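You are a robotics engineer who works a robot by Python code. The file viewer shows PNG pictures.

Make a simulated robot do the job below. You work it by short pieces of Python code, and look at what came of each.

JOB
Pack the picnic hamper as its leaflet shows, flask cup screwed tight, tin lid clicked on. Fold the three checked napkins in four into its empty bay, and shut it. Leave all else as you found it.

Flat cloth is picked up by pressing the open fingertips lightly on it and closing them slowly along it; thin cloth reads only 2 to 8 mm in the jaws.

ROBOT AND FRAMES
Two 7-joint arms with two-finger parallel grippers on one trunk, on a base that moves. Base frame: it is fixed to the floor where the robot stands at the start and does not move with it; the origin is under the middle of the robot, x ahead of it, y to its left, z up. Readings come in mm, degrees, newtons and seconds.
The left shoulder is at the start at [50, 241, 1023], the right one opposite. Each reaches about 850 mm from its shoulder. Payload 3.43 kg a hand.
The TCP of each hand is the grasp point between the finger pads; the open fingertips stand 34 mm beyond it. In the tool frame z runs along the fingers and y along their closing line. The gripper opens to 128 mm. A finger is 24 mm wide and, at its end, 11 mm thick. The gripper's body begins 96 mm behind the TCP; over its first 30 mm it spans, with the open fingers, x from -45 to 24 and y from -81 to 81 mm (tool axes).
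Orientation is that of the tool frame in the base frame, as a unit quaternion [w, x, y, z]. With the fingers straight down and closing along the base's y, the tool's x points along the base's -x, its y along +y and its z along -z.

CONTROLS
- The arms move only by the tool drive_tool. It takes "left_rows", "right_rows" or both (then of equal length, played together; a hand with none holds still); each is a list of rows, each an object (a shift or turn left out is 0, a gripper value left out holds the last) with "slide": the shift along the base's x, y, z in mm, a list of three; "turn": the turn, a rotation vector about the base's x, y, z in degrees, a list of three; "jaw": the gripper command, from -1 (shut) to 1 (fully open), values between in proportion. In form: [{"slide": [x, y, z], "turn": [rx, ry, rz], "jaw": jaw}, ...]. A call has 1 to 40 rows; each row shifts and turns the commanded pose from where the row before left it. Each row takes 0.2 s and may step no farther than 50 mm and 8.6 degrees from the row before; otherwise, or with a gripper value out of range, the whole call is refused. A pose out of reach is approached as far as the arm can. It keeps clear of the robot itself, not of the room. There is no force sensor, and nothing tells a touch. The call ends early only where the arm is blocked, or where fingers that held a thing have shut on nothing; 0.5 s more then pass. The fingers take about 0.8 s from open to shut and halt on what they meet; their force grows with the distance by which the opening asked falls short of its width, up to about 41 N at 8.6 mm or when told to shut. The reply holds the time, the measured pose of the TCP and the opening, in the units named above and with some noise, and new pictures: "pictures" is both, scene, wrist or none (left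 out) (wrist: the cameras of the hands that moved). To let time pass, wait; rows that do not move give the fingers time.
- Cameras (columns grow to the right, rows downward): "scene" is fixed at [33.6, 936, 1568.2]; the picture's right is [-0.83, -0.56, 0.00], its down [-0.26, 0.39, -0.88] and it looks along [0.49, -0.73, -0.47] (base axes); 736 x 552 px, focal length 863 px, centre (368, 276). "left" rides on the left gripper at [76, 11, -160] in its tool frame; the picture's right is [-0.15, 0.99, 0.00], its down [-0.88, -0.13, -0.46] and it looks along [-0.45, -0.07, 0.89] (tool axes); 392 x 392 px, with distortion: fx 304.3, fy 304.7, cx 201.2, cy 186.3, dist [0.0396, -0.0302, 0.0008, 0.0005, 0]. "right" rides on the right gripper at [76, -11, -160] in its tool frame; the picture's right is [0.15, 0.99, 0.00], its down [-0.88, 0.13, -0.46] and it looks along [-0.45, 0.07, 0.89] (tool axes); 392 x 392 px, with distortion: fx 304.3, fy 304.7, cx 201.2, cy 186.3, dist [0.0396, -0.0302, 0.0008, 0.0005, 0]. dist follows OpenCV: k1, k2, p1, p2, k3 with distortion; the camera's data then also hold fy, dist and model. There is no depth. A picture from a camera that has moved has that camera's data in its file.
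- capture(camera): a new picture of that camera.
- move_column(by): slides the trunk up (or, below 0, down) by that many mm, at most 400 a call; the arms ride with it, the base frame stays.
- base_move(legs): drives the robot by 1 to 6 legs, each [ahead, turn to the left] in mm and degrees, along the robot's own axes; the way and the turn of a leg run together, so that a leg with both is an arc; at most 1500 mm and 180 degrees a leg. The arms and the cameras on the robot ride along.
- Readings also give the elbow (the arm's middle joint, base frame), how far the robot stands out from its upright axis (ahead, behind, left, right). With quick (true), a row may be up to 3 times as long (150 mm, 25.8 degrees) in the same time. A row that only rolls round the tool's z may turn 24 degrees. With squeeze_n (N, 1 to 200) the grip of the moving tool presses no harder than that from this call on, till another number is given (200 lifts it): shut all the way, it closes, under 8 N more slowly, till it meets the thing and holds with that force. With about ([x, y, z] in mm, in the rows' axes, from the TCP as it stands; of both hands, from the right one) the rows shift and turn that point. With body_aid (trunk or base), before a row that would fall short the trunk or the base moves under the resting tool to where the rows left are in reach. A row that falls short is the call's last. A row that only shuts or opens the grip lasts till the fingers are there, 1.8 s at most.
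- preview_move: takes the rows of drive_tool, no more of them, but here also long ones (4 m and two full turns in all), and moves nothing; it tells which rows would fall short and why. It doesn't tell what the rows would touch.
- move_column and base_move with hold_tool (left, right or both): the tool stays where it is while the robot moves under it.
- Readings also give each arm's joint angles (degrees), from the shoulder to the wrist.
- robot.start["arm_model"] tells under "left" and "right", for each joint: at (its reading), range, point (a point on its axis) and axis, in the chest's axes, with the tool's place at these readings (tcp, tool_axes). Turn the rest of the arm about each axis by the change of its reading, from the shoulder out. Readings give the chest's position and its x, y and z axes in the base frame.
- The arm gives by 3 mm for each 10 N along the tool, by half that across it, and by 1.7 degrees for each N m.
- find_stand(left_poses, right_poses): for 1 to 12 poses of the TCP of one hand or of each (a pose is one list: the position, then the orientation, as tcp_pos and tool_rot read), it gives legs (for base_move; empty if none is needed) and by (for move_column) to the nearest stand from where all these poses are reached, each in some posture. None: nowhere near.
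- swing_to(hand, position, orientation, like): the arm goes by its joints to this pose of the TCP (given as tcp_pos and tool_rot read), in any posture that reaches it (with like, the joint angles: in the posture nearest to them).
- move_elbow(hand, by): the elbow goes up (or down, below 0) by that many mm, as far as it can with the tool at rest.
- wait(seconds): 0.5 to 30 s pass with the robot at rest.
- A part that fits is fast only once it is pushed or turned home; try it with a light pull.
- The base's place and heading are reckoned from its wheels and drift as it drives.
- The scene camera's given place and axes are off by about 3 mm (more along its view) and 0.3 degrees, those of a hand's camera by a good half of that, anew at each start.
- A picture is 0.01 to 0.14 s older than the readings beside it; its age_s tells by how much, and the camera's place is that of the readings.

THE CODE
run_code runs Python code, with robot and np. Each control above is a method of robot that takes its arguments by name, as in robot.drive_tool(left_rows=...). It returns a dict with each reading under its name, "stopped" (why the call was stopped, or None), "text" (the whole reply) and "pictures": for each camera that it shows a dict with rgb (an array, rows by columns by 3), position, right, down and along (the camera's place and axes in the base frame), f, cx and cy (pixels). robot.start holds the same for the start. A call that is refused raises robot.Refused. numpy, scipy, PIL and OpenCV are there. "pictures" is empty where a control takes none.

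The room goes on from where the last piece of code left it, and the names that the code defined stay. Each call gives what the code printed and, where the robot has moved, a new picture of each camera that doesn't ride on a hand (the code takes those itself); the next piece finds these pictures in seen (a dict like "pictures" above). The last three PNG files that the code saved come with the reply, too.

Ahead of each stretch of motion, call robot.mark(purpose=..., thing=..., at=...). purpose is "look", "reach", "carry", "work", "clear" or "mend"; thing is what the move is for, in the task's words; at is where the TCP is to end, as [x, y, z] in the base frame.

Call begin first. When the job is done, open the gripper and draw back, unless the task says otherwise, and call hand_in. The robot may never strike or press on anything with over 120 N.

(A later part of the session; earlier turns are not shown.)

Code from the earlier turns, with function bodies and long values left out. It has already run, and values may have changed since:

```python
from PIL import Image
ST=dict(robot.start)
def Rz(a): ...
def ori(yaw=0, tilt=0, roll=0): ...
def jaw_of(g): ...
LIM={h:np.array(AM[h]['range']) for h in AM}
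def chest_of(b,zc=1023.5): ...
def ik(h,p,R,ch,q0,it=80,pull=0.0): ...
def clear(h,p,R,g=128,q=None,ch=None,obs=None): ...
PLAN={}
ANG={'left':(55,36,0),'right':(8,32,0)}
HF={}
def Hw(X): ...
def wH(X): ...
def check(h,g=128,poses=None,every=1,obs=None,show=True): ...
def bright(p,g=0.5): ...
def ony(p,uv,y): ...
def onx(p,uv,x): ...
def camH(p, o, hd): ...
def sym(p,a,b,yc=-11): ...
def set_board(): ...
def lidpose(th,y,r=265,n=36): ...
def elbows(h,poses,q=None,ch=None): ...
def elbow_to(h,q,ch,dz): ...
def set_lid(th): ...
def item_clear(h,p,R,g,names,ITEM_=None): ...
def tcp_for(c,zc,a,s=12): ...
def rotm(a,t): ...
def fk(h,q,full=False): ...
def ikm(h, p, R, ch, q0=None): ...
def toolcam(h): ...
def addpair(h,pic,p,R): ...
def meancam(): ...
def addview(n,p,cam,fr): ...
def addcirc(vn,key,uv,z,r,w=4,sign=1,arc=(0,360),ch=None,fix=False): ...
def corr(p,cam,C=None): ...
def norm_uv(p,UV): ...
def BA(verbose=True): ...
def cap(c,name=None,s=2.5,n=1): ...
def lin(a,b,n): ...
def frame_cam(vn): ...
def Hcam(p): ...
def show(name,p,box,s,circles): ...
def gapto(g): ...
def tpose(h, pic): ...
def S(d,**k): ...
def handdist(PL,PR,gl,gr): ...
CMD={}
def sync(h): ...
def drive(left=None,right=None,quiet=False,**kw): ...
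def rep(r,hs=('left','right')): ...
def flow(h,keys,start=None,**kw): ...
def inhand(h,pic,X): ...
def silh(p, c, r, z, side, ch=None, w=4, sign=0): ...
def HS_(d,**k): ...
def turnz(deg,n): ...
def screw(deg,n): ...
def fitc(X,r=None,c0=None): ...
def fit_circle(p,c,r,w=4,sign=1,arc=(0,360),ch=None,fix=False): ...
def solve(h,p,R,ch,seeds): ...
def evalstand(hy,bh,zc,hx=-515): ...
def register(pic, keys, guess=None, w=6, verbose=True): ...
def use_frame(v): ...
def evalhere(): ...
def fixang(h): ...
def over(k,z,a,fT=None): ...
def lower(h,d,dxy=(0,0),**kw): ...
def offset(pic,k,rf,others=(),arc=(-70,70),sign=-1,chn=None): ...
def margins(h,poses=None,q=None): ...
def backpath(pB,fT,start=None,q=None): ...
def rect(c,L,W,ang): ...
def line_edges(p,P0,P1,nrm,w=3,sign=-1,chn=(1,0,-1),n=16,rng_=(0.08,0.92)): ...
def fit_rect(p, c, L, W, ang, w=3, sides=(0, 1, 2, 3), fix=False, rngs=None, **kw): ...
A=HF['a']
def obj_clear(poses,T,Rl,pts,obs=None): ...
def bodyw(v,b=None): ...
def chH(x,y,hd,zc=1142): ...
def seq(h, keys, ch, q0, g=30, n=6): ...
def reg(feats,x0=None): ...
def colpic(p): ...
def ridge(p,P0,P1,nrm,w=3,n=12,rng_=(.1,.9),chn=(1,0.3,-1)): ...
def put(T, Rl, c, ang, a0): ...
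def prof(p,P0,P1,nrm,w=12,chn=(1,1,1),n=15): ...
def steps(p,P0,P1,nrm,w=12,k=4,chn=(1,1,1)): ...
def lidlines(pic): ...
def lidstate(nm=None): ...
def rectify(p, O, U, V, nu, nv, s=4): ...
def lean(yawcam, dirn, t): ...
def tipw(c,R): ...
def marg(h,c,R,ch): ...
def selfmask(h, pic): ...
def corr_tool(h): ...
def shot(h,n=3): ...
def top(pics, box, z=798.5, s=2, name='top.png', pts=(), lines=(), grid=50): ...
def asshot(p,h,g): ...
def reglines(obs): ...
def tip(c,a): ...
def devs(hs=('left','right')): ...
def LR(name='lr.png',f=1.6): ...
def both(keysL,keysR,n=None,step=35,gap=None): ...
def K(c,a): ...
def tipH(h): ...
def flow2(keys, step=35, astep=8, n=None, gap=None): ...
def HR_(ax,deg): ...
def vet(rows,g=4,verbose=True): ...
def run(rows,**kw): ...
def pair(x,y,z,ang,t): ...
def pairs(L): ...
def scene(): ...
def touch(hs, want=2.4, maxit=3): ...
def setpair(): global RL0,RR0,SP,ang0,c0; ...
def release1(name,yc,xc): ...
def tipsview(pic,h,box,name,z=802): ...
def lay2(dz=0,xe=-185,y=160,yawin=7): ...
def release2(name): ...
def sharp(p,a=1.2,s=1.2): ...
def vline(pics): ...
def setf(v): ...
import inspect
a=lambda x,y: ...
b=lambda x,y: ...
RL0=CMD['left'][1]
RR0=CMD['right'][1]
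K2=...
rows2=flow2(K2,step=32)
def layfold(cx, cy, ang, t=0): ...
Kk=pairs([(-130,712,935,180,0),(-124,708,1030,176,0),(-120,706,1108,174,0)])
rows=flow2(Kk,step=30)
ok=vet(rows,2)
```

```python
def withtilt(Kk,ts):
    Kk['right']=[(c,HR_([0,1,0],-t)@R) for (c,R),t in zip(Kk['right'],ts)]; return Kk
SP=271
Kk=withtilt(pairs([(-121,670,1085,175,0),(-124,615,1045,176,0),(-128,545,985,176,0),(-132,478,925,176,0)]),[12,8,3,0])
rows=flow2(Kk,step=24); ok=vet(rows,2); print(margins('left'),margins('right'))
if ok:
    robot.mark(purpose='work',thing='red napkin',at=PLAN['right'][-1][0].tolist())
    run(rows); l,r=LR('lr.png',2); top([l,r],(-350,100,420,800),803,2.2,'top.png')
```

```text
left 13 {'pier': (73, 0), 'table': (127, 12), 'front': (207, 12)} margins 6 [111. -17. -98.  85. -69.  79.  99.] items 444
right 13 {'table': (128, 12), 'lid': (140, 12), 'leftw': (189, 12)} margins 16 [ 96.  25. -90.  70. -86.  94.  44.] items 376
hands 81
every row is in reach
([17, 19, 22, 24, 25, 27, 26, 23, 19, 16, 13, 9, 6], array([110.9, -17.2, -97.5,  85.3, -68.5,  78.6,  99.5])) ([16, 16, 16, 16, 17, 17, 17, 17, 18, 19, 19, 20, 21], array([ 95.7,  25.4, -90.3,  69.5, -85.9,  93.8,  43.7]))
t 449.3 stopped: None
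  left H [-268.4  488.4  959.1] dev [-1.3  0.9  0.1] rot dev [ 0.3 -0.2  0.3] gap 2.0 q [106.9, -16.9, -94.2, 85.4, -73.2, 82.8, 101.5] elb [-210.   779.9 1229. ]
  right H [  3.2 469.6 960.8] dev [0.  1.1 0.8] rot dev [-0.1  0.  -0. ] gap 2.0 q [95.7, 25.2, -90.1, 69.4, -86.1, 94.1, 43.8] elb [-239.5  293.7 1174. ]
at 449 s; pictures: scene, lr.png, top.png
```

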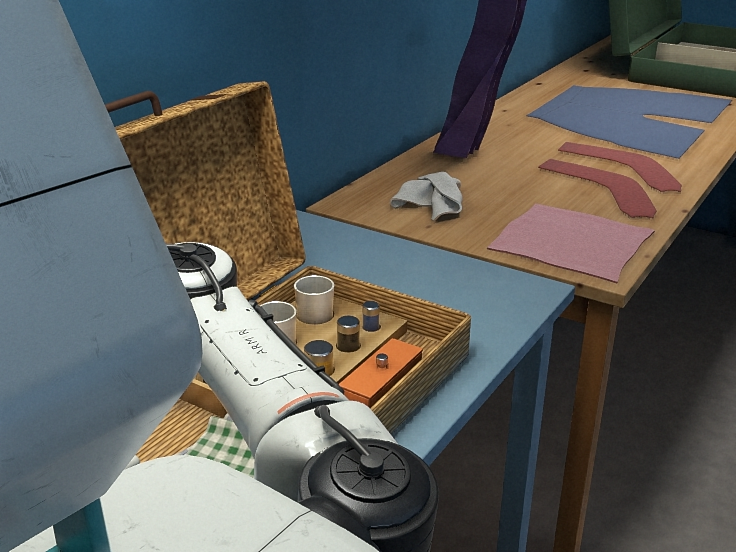

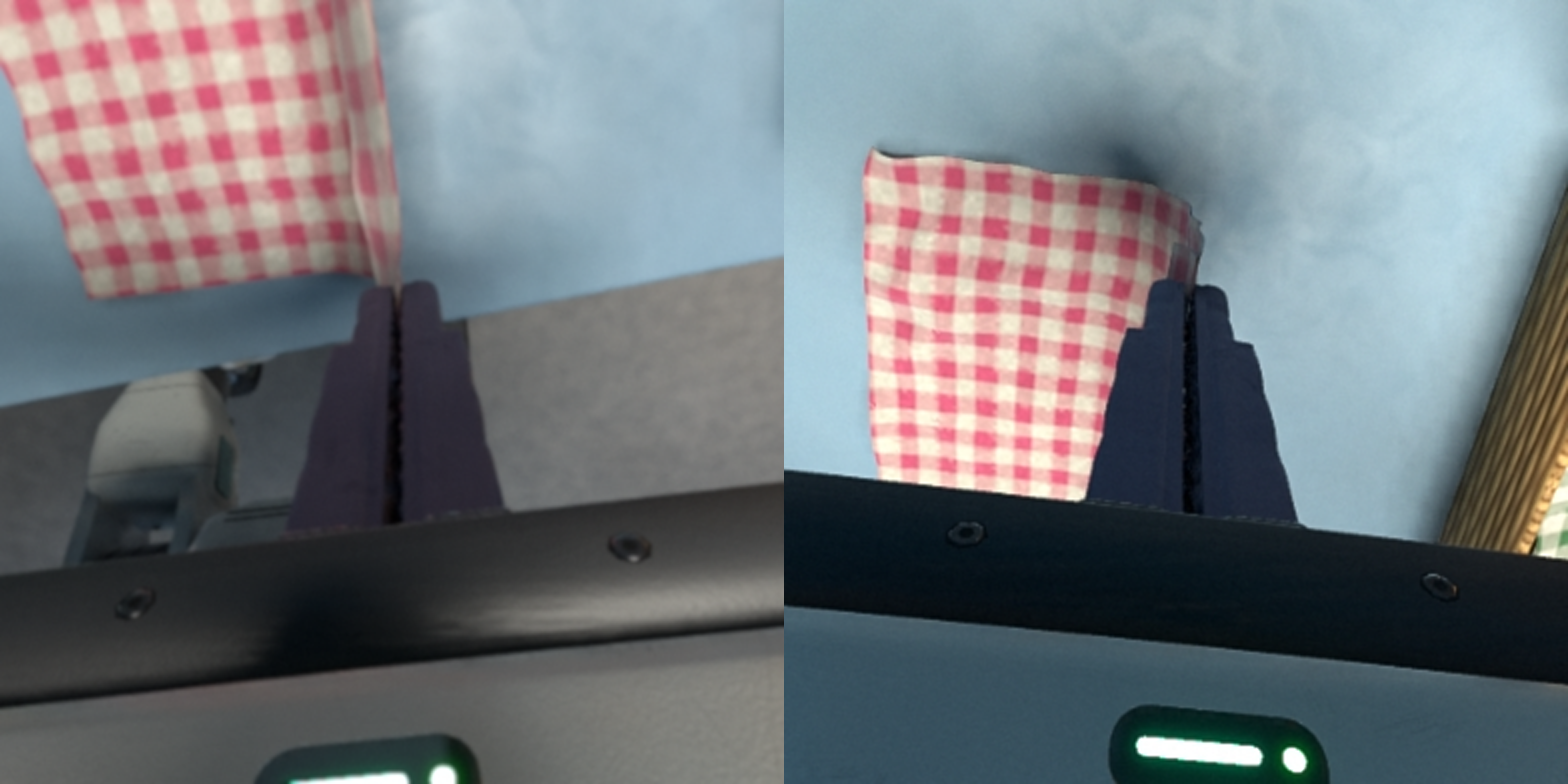

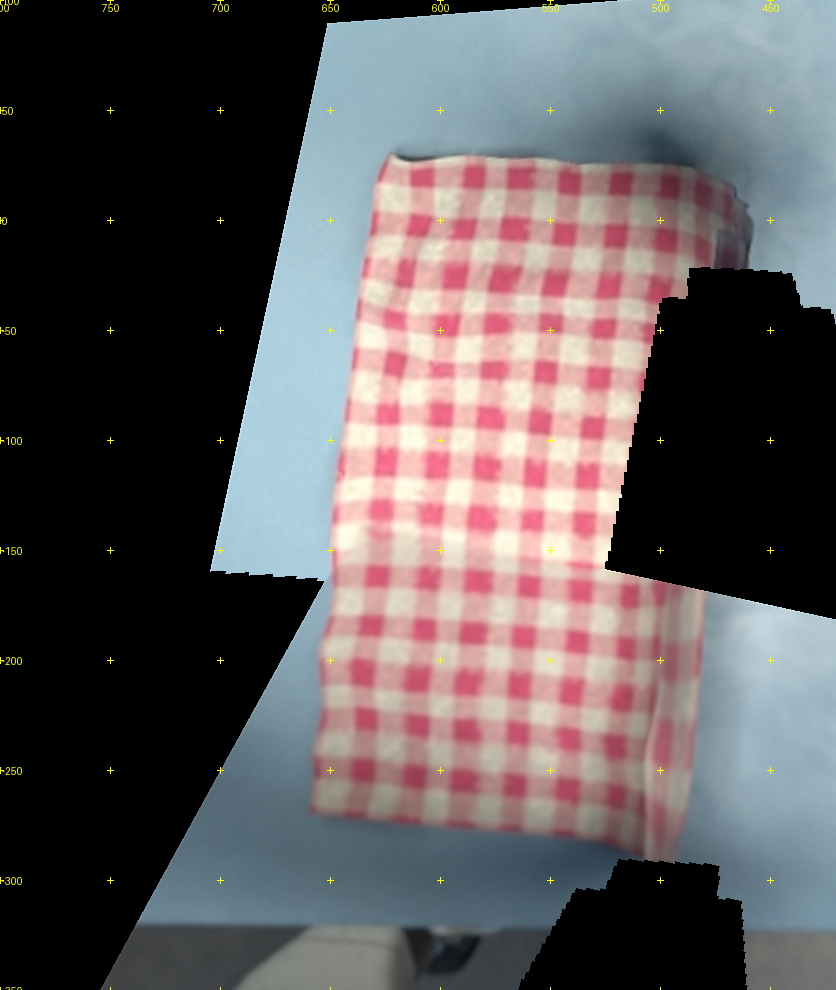

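```python
L116,R116=l,r
SP=267
Kk=pairs([(-130,500,912,175.5,0),(-127,545,882,174.5,0),(-123.5,585,850,173,0),(-122,603,830,172.5,0)])
rows=flow2(Kk,step=22); ok=vet(rows,2); print(margins('left'),margins('right'))
if ok:
    robot.mark(purpose='work',thing='red napkin',at=PLAN['right'][-1][0].tolist())
    run(rows); l,r=LR('lr.png',2); top([l,r],(-350,100,420,800),803,2.2,'top.png')
```

```text
left 8 {'table': (32, 7), 'pier': (168, 7), 'front': (222, 0)} margins 9 [ 100.    5. -107.  113.  -87.   71.  103.] items 454
right 8 {'table': (33, 7), 'lid': (152, 0), 'leftw': (202, 0)} margins 22 [ 87.   8. -94.  59. -91.  85.  54.] items 388
hands 119
every row is in reach
([9, 12, 15, 18, 21, 23, 26, 28], array([ 100.4,    4.8, -107.1,  113. ,  -86.5,   71.2,  103.1])) ([22, 23, 24, 25, 26, 28, 29, 30], array([ 86.9,   7.8, -93.6,  58.5, -90.5,  84.9,  53.8]))
t 451.6 stopped: None
  left H [-255.8  621.8  863.6] dev [-1.5  1.3 -0.4] rot dev [ 0.3 -0.   0.2] gap 2.0 q [100.3, 4.7, -107.1, 113.2, -86.5, 71.5, 103.6] elb [-173.3  892.4 1196. ]
  right H [ 10.6 586.4 865.8] dev [0.3 0.8 0.8] rot dev [ 0.1 -0.2  0. ] gap 2.0 q [86.9, 7.8, -93.4, 58.7, -90.8, 85.0, 53.9] elb [-210.7  383.5 1127. ]
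at 452 s; pictures: scene, lr.png, top.png
```

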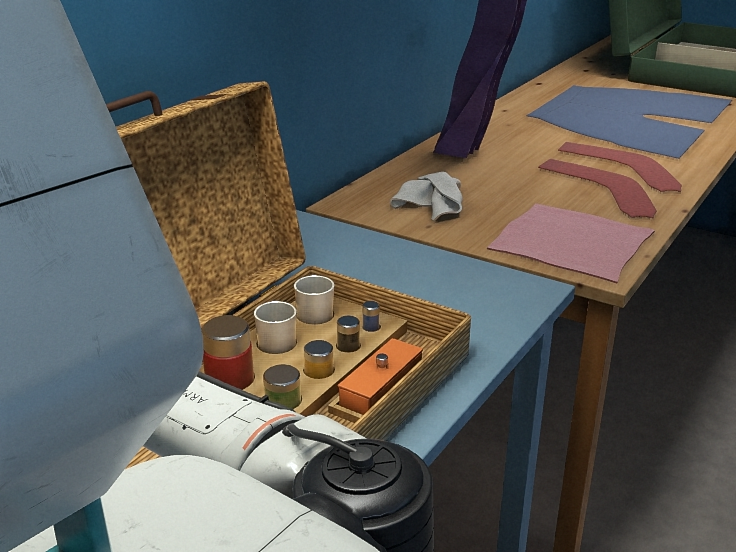

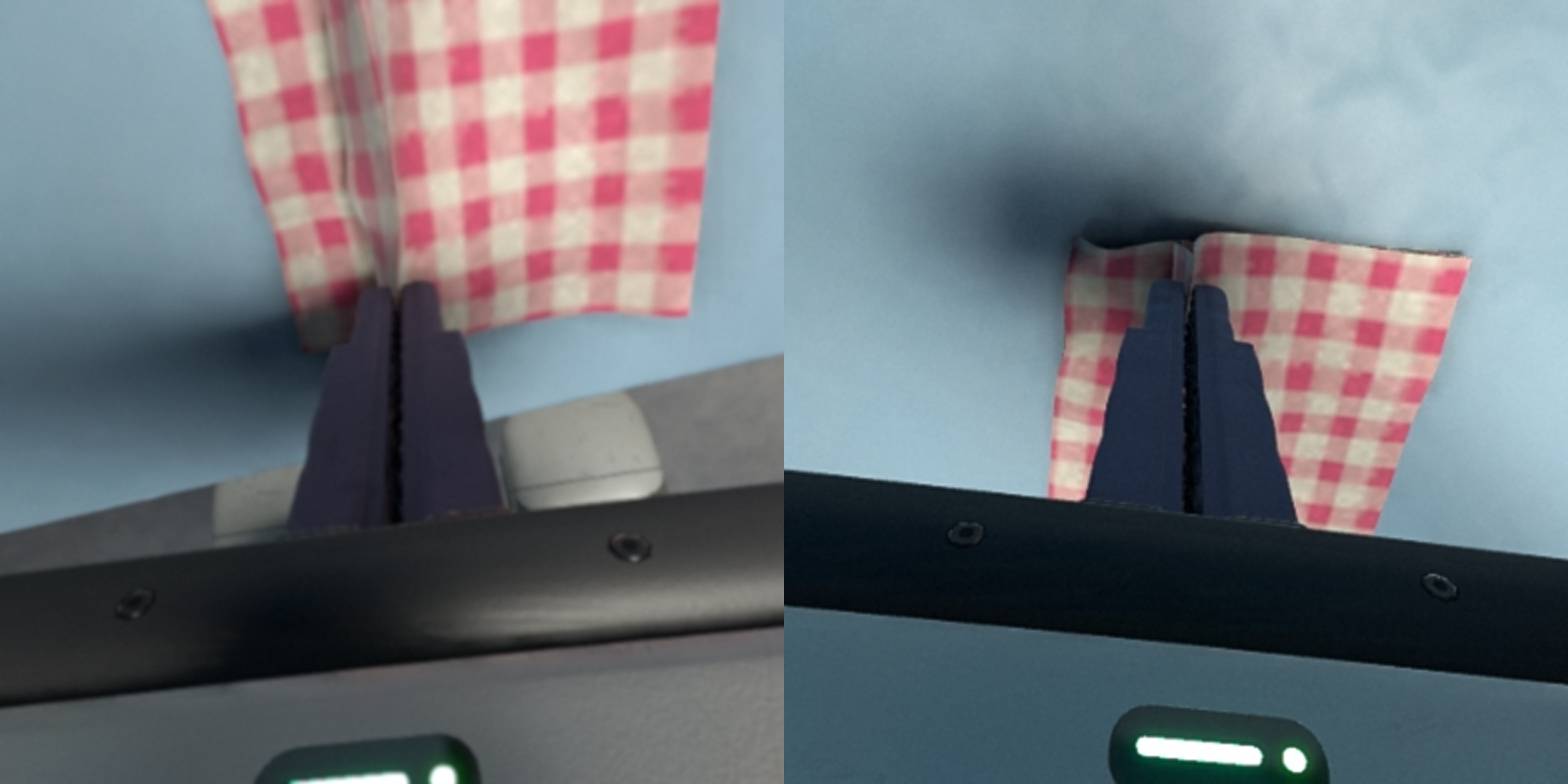

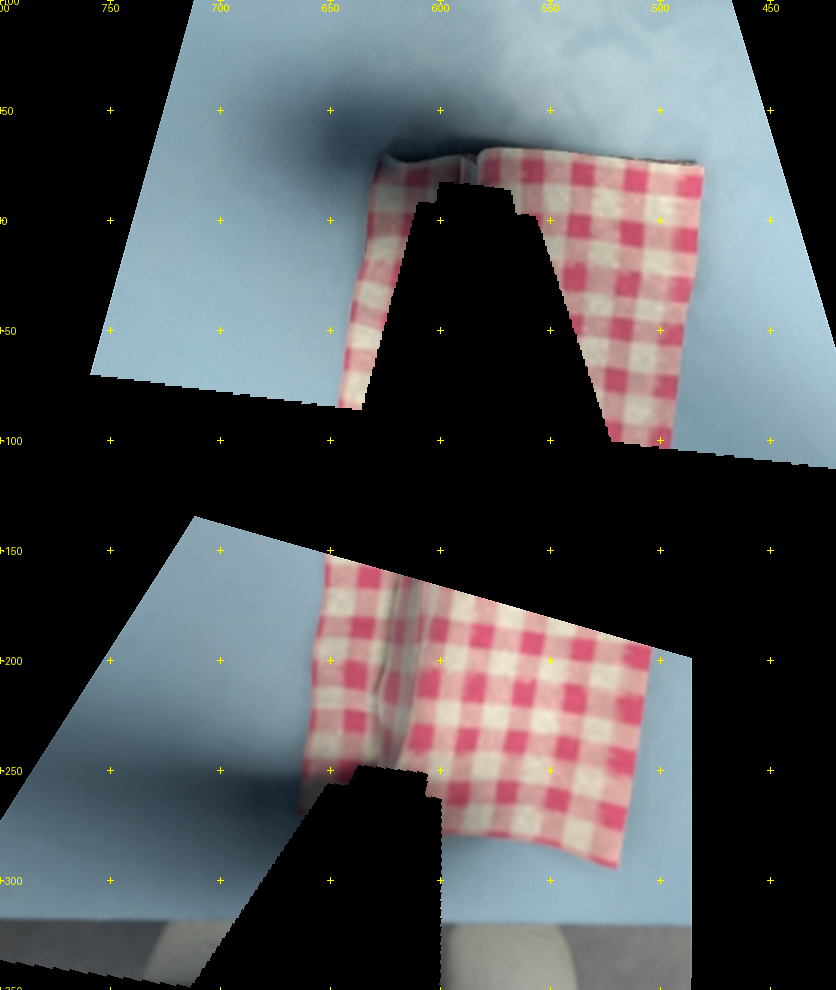

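```python
SP=265
Kk=pairs([(-122,603,818,172.5,0),(-122.5,597,809,172.5,0),(-123,592.5,802.5,172.5,0)])
rows=flow2(Kk,step=9); 
run(rows); devs(); l,r=LR('lr.png',2); top([l,r],(-350,100,420,800),803,2.2,'top.png')
```

```text
t 453.0 stopped: None
  left H [-255.5  611.5  836.6] dev [-1.1  1.7  0.1] rot dev [ 0.3 -0.1  0.2] gap 2.0 q [97.3, 2.0, -109.7, 110.2, -89.6, 69.7, 104.1] elb [-171.9  878.4 1178. ]
  right H [  9.  576.6 839.7] dev [0.6 1.4 2.2] rot dev [ 0.2 -0.4  0.2] gap 2.0 q [84.5, 9.3, -94.4, 59.5, -92.1, 82.4, 53.4] elb [-213.   375.6 1114. ]
left tip [-255.1  610.6  802.9] dev [-0.7  0.7  0.4] rot [ 0.2 -0.   0.2] gap 2.0
right tip [  9.6 576.6 805.8] dev [1.1 1.4 2.3] rot [ 0.1 -0.3  0.1] gap 2.0
at 453 s; pictures: scene, lr.png, top.png
```

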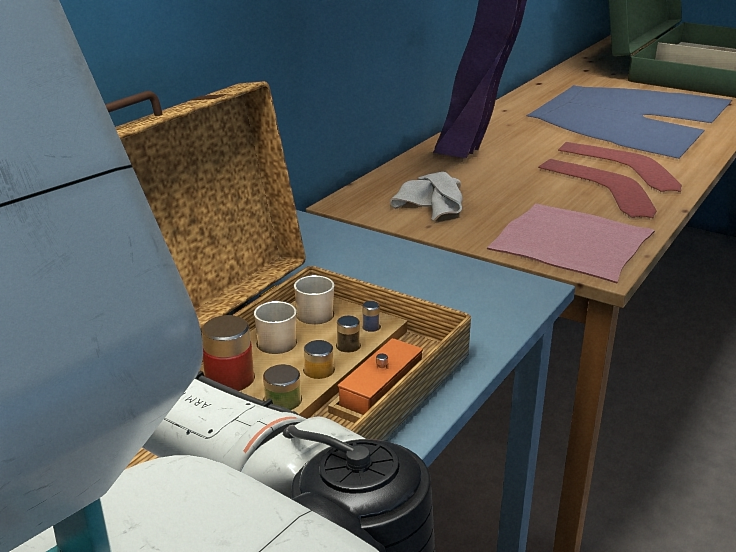

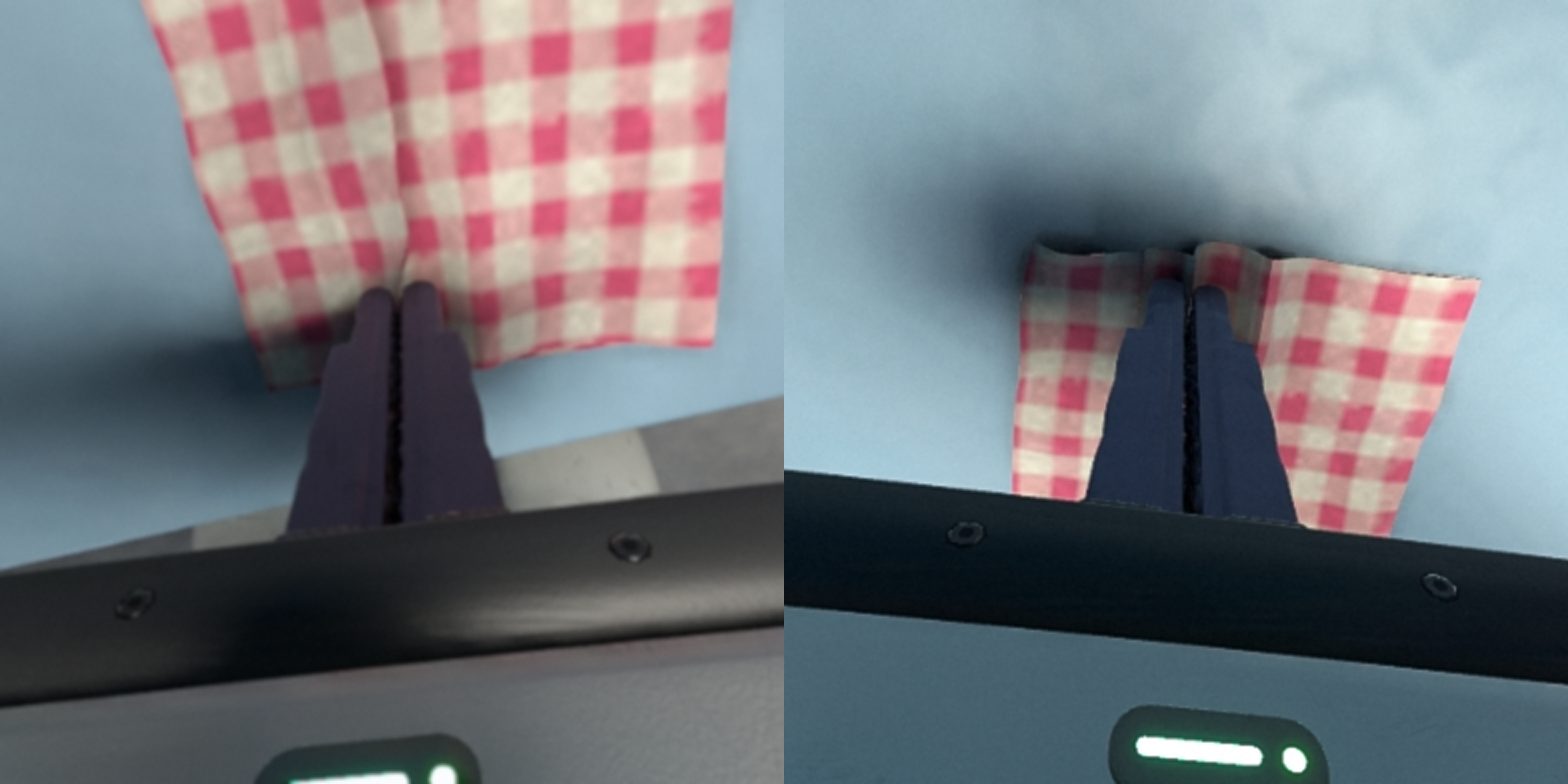

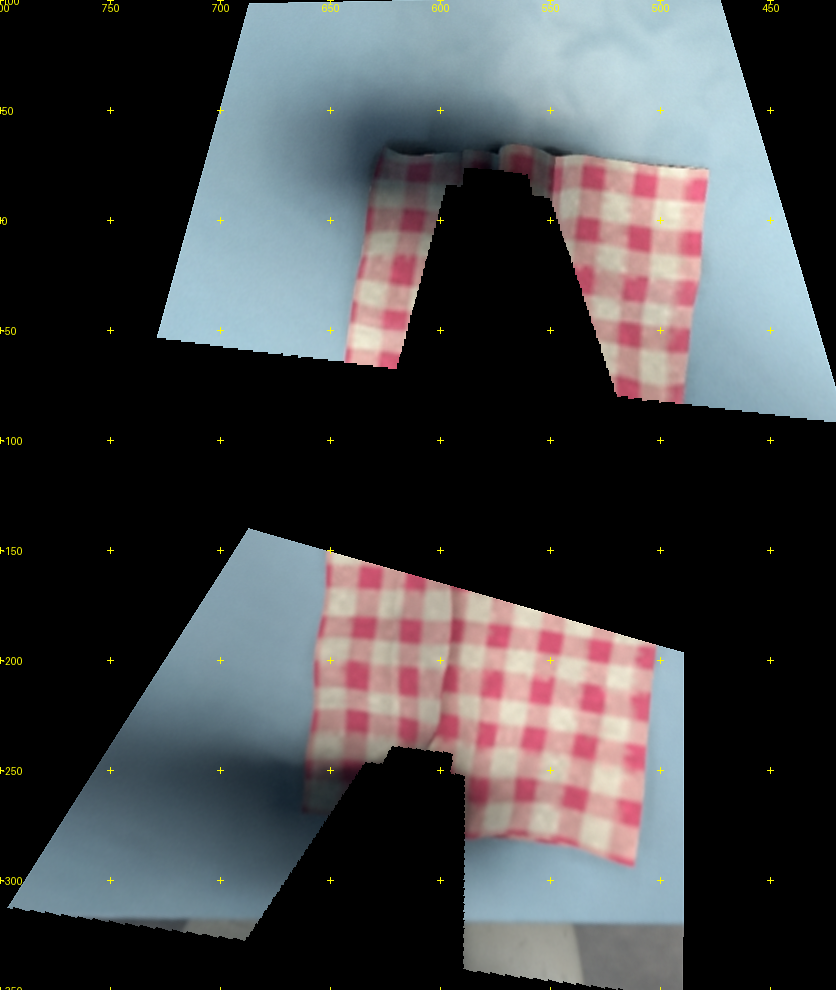

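```python
dv=HF['R']@np.array([0.12,0.993,0])
def opn(dz): return [dict(slide=(dv*s+[0,0,z]).tolist(),turn=[0,0,0],jaw=jaw_of(g)) for s,g,z in [(5.5,13,dz),(4.5,22,0),(4.5,31,0),(4,40,0),(0,40,0)]]
robot.mark(purpose='work',thing='red napkin',at=(CMD['right'][0]+dv*18.5).tolist())
drive(opn(-0.6),opn(0.2)); devs(); l,r=LR('lr.png',2); top([l,r],(-350,100,420,800),803,2.2,'top.png')
```

```text
t 454.4 stopped: None
  left H [-253.3  629.5  836.1] dev [-1.2  1.3  0.2] rot dev [ 0.3 -0.1  0.2] gap 40.0 q [97.7, 5.3, -110.4, 113.3, -90.6, 69.2, 103.9] elb [-170.1  896.3 1180. ]
  right H [ 10.9 594.1 839.1] dev [0.4 0.5 1.4] rot dev [-0.2  0.   0. ] gap 40.0 q [84.4, 5.6, -94.4, 55.7, -92.0, 82.9, 53.3] elb [-210.2  395.5 1114. ]
left tip [-253.2  628.7  802.3] dev [-1.1  0.4  0.4] rot [ 0.2 -0.   0.1] gap 40.0
right tip [ 11.5 594.2 805.1] dev [0.9 0.7 1.4] rot [-0.2 -0.   0.1] gap 40.0
at 454 s; pictures: scene, lr.png, top.png
```

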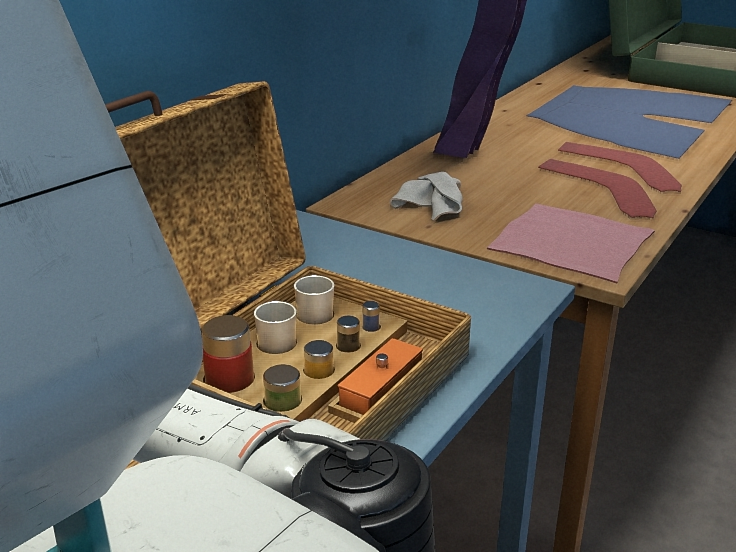

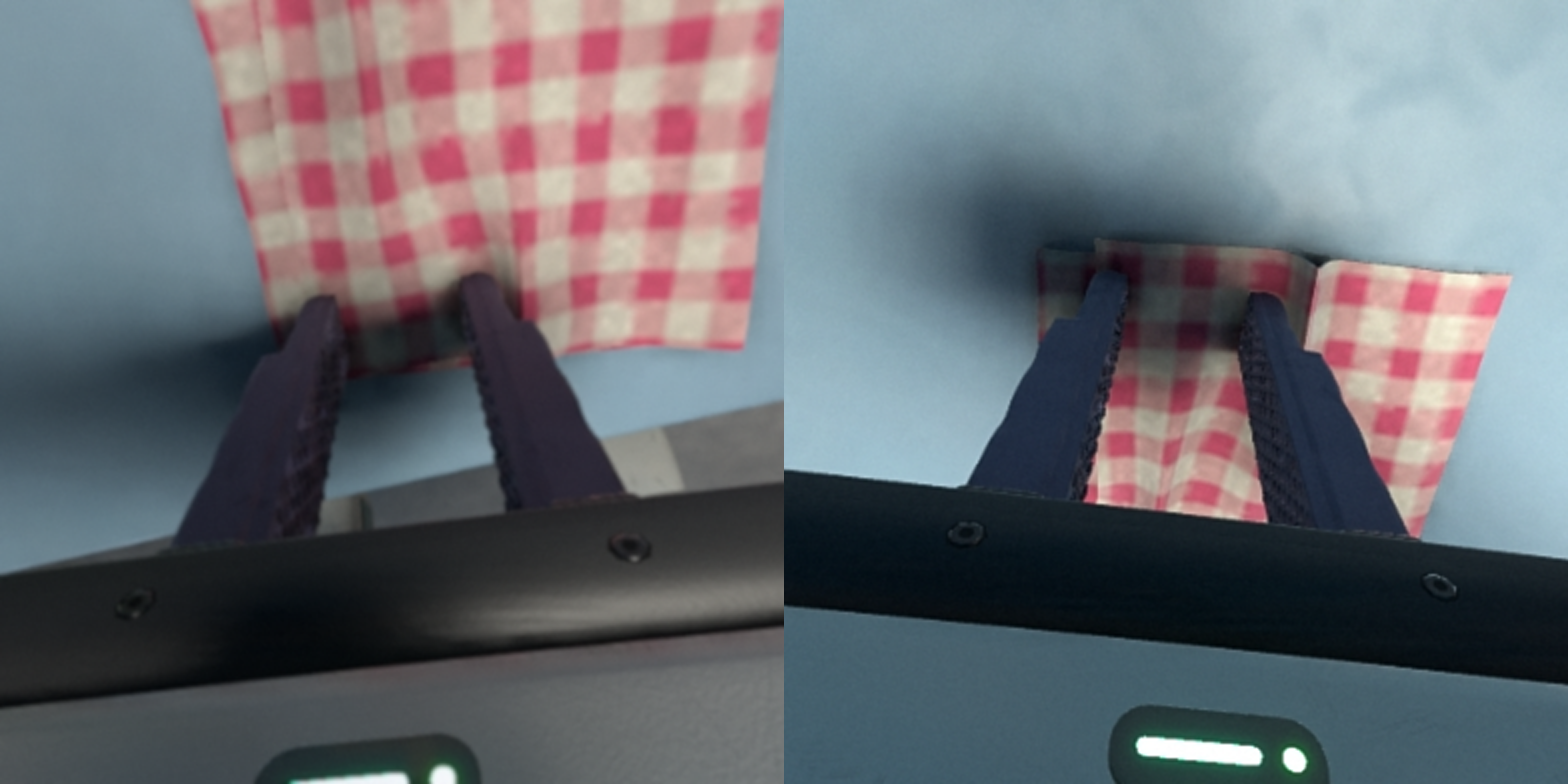

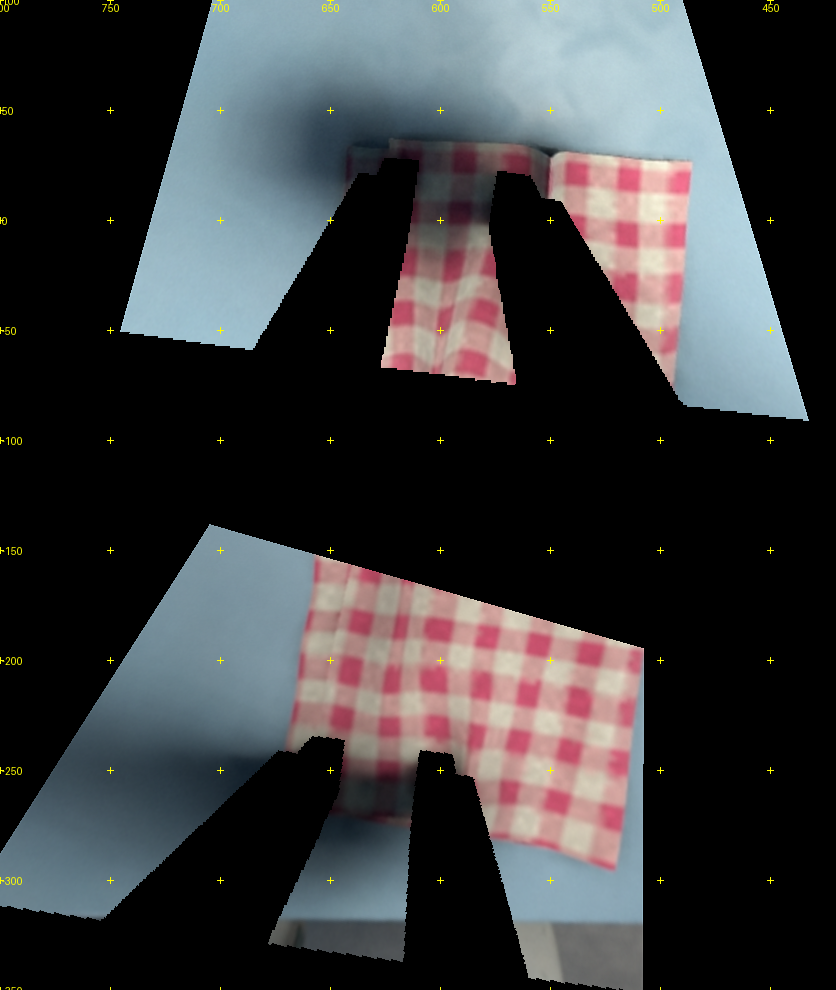

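```python
l=shot('left',6); r=shot('right',6)
a=tipsview(l,'left',(-290,-150,590,700),'a.png',z=803); b=tipsview(r,'right',(-60,60,530,660),'b.png',z=804)
b=Image.fromarray((255*(np.array(b)/255.)**0.6).astype(np.uint8)); b.save('b.png')
```

```text
[[-243.9, 607.3, 802.2], [-245.3, 596.4, 802.2], [-238.7, 647.0, 802.4], [-237.3, 657.9, 802.4]]
[[20.9, 572.8, 805.2], [19.4, 561.9, 805.3], [26.0, 612.5, 805.1], [27.4, 623.4, 805.0]]
at 454 s; pictures: a.png, b.png
```

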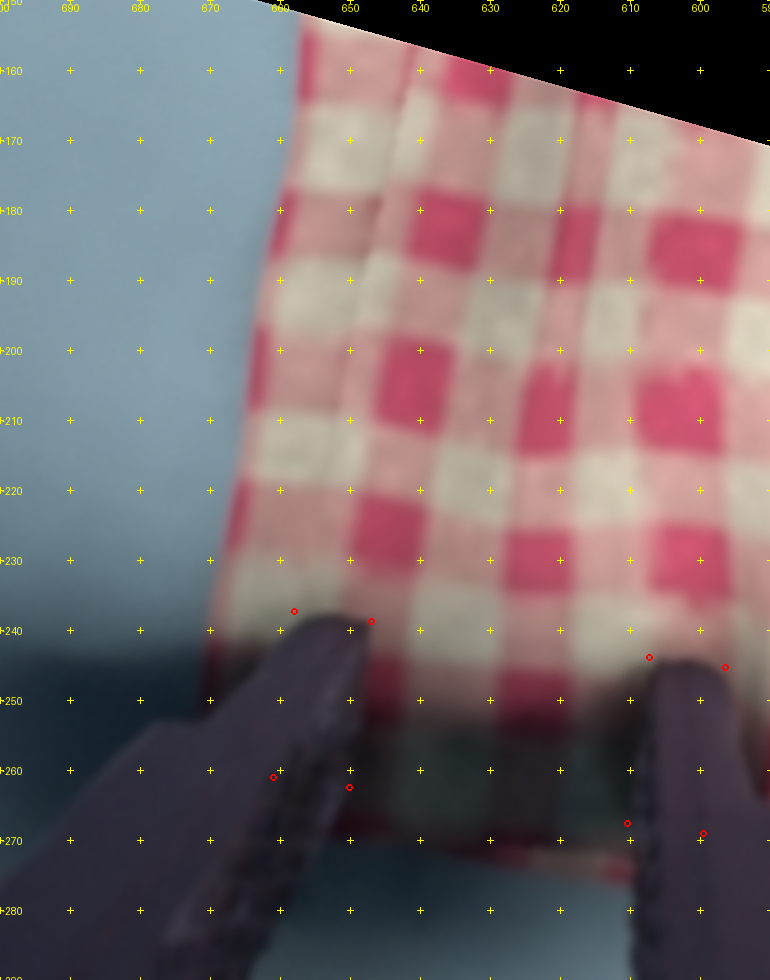

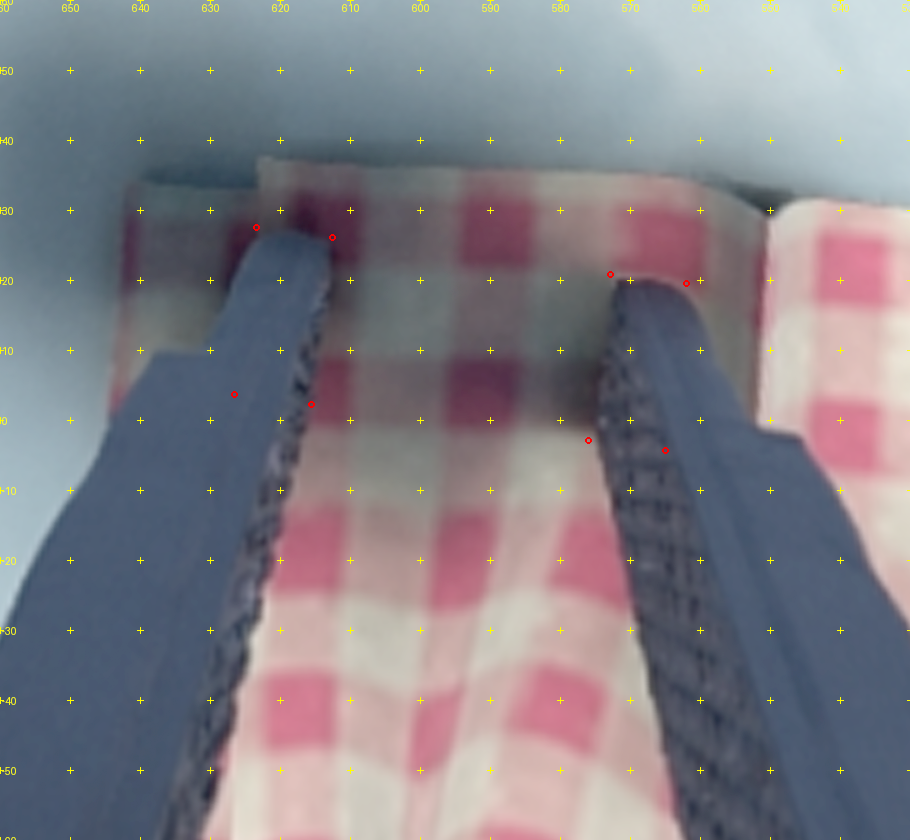

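```python
tl,tr=tipH('left'),tipH('right'); RLn,RRn=CMD['left'][1],CMD['right'][1]
xc,yc=-123,581
RL2=HR_([0,1,0],0.3)@ori(A+84.5,-6,180); RR2=ori(A-94,0,180)
Kk={'left':[(tl+[0,3,12],RLn),(tl+[7,8,60],Rz(5)@RLn),([xc-80,yc+72,905],ori(A+48,0,180)),([xc-2,yc+88,905],ori(A+82,0,180))],
    'right':[(tr+[0,3,12],RRn),(tr+[-7,-10,60],Rz(-5)@RRn),([xc+72,yc-60,905],ori(A-50,0,180)),([xc-4,yc-80,905],ori(A-90,0,180))]}
K2={'left':Kk['left']+[([-118,643,850],RL2),([-118,643,800],RL2)],'right':Kk['right']+[([-129,523,850],RR2),([-129,523,801],RR2)]}
rows=flow2(K2,step=30,gap=54); print(vet(rows,54)); print(margins('left'),margins('right')); print(handdist(PLAN['left'],PLAN['right'],54,54))
```

```text
left 18 {'table': (1, 17), 'pier': (107, 12), 'leftw': (288, 0)} margins 6 [  98.   14. -114.   94.  -81.   62.  166.] items 547
right 18 {'table': (3, 17), 'leftw': (186, 17), 'front': (189, 17)} margins 10 [ 85.  33. -98. 104. -97.  81. 162.] items 403
hands 43
every row is in reach
True
([29, 29, 29, 30, 30, 31, 31, 32, 26, 21, 18, 14, 11, 9, 8, 7, 7, 6], array([  98.1,   14. , -114. ,   94.5,  -81.4,   61.8,  165.7])) ([29, 27, 26, 25, 24, 24, 24, 23, 23, 23, 24, 24, 24, 18, 13, 11, 10, 10], array([ 85.2,  32.9, -97.7, 104.2, -96.5,  81. , 161.5]))
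[116, 106, 95, 91, 95, 96, 85, 79, 69, 55, 50, 56, 69, 73, 57, 44, 43, 43]
at 454 s; pictures: scene
```

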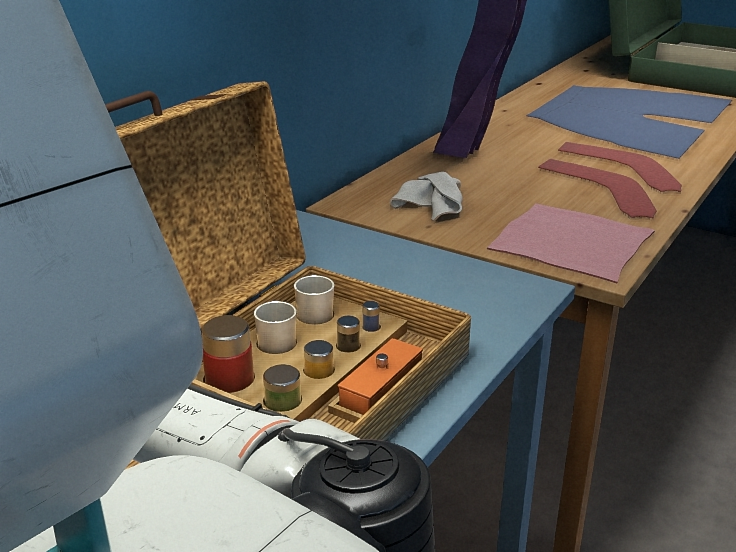

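```python
Kk={'left':Kk['left'][:3]+[([xc+1,yc+75,895],ori(A+82,-3,180))],'right':Kk['right'][:3]+[([xc-5,yc-68,895],ori(A-91,0,180))]}
rows=flow2(Kk,step=30,gap=40); ok=vet(rows,54)
for h in rows:
    for x in rows[h][3:]: x['jaw']=jaw_of(54)
if ok:
    robot.mark(purpose='reach',thing='red napkin',at=(Hw([-129,523,835])).tolist())
    ANG['left']=(A+82,-3,-180);ANG['right']=(A-91,0,180)
    run(rows); l,r=LR('lr.png',2); top([l,r],(-350,100,420,760),803,2.4,'top.png')
```

```text
left 14 {'table': (33, 0), 'pier': (107, 13), 'front': (289, 0)} margins 9 [ 108.   16. -108.   97.  -73.   73.  163.] items 547
right 14 {'table': (35, 0), 'lid': (194, 7), 'leftw': (215, 8)} margins 15 [ 94.  35. -91. 106. -87.  90. 157.] items 420
hands 43
every row is in reach
t 457.6 stopped: None
  left H [-122.3  659.3  928.5] dev [-0.6  1.5 -0.5] rot dev [0.2 0.1 0.2] gap 54.0 q [107.9, 16.2, -108.1, 97.6, -73.2, 72.8, 163.1] elb [-184.6  956.  1234. ]
  right H [-127.3  514.   929.6] dev [0.7 1.  0.6] rot dev [ 0.  -0.3 -0.1] gap 54.0 q [95.6, 35.2, -93.4, 106.3, -86.0, 88.4, 157.5] elb [-267.5  246.8 1172. ]
at 458 s; pictures: scene, lr.png, top.png
```

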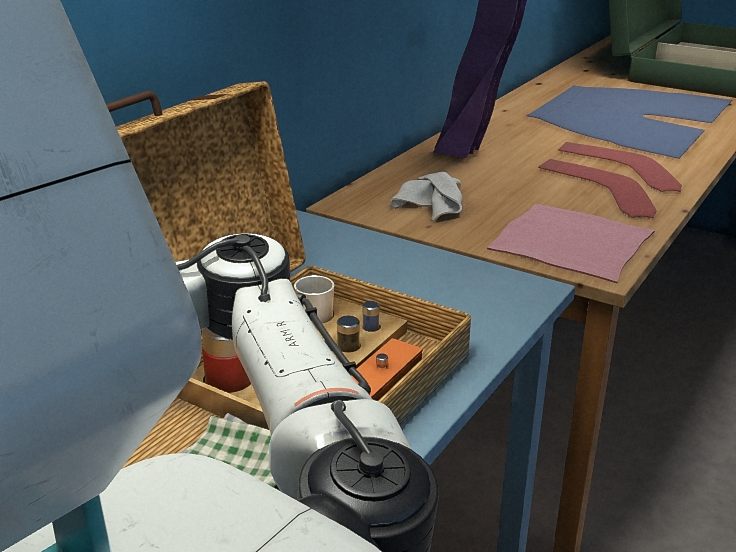

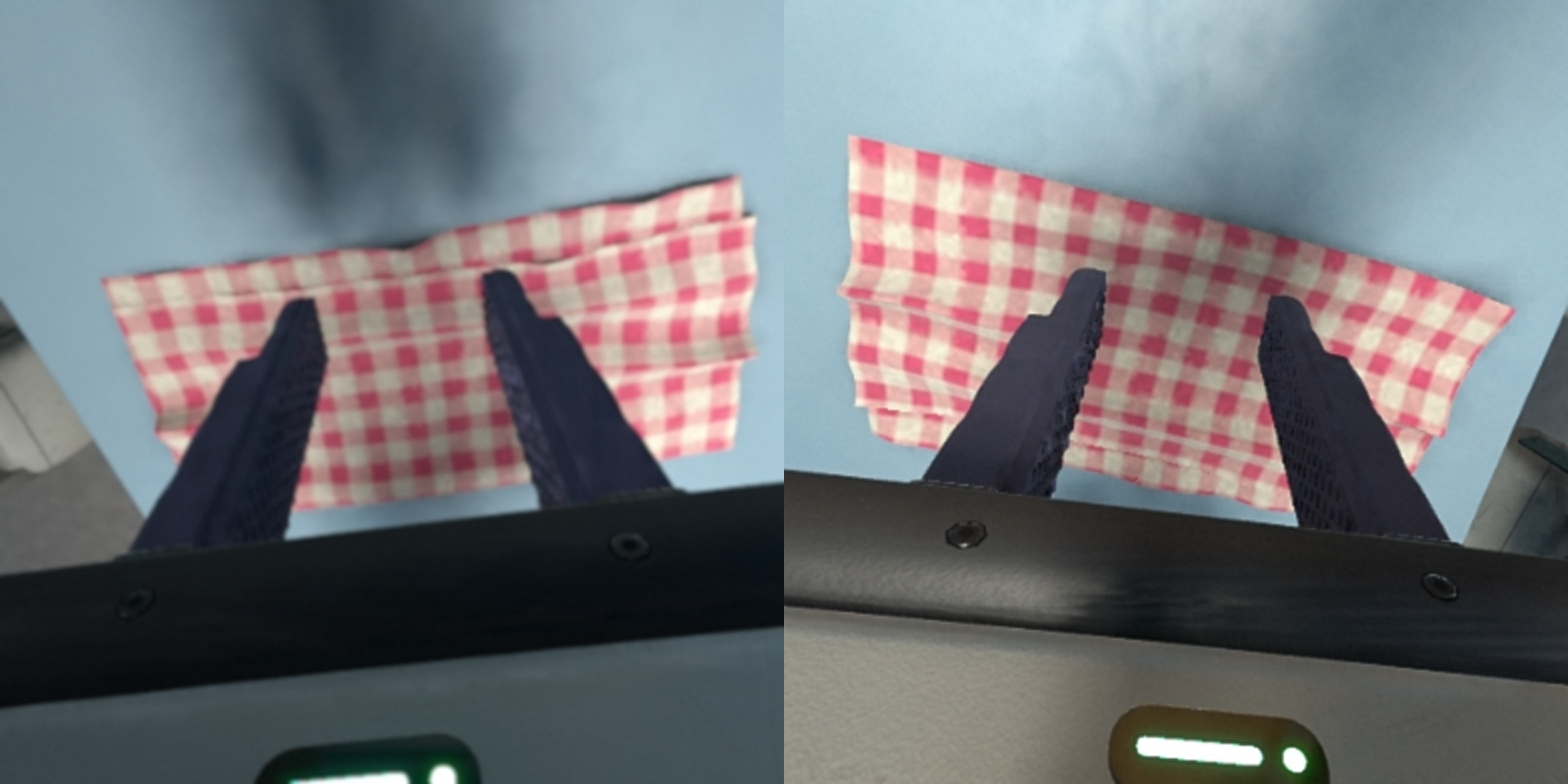

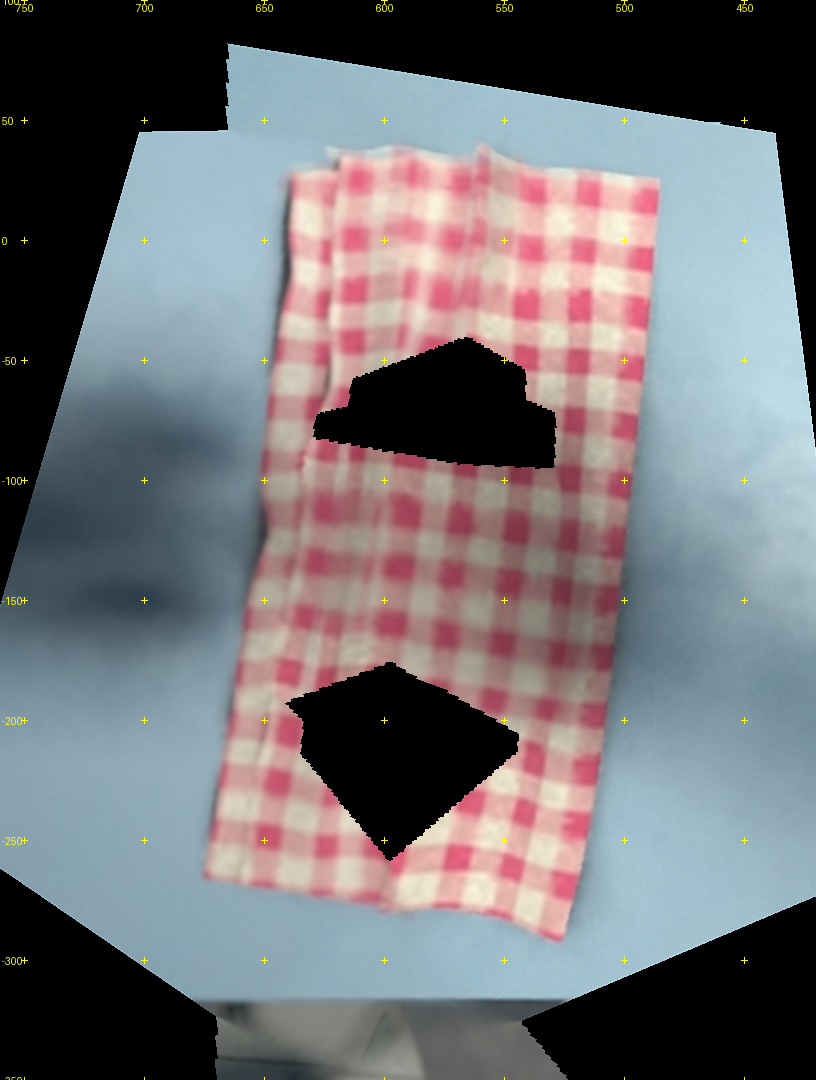

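```python
l=shot('left',6); r=shot('right',6); L118,R118=l,r
nh=lambda p:dict((k,v) for k,v in p.items() if k!='hand')
top([nh(l)],(-190,-50,590,690),803,7,'a.png',grid=10)
top([nh(r)],(-300,50,470,560),812,3,'b.png',grid=20)
print(l['position'],r['position'])
```

```text
[ -99.6  738.9 1080.1] [-118.3  437.8 1088.7]
at 458 s; pictures: a.png, b.png
```

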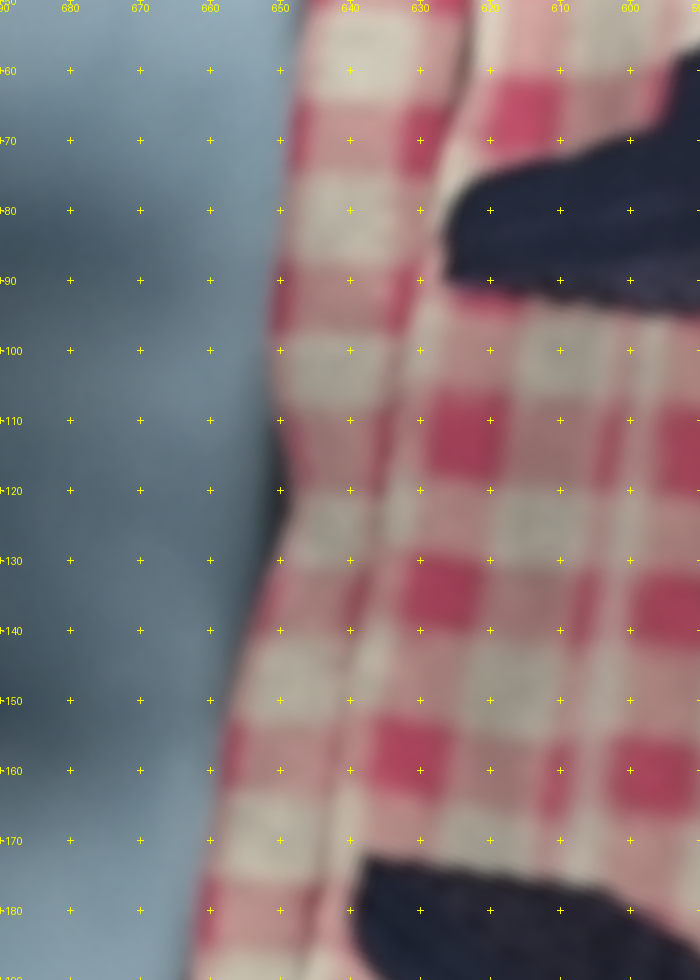

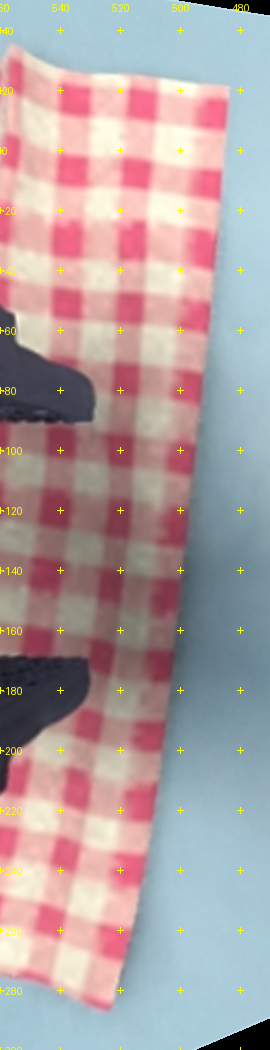

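```python
RL2=HR_([0,1,0],0.3)@ori(A+83.3,-6,180); RR2=ori(A-95,0,180)
Kk={'left':[([-118,636,845],RL2),([-117.8,633,812],RL2),([-117.8,633,799.4],RL2)],'right':[([-130,513,846],RR2),([-130.5,514,813.5],RR2),([-130.5,514,801.2],RR2)]}
rows=flow2(Kk,step=22,gap=54); ok=vet(rows,54)
if ok:
    ANG['left']=(A+83.3,-6,-180);ANG['right']=(A-95,0,180)
    run(rows); devs(); l,r=LR('lr.png',2); tipsview(l,'left',(-190,-50,590,690),'a.png',803)
```

```text
left 5 {'table': (0, 4), 'pier': (111, 0), 'leftw': (332, 4)} margins 7 [  97.   12. -114.   93.  -81.   62.  165.] items 572
right 5 {'table': (4, 4), 'leftw': (179, 4), 'front': (194, 4)} margins 10 [  87.   34. -100.  105.  -96.   80.  162.] items 395
hands 42
every row is in reach
t 459.0 stopped: None
  left H [-117.9  637.3  836.3] dev [-0.6  0.7  3.1] rot dev [ 0.3 -0.4  0.3] gap 54.0 q [97.6, 12.2, -113.3, 93.0, -81.5, 62.7, 165.3] elb [-170.5  934.3 1180. ]
  right H [-129.7  515.3  837.8] dev [0.8 1.3 2.6] rot dev [-0.1 -0.1  0.3] gap 54.0 q [86.2, 34.1, -98.9, 104.7, -96.0, 80.3, 161.5] elb [-263.3  251.6 1126. ]
left tip [-118.2  632.4  803. ] dev [-0.6 -0.8  3.6] rot [ 0.2 -0.3  0.2] gap 54.0
right tip [-128.5  515.3  803.6] dev [1.9 1.4 2.4] rot [-0.3 -0.1  0.3] gap 54.0
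[[-90.0, 641.2, 801.8], [-79.1, 640.0, 801.8], [-143.7, 647.3, 801.8], [-154.6, 648.5, 801.8]]
at 459 s; pictures: scene, lr.png, a.png
```

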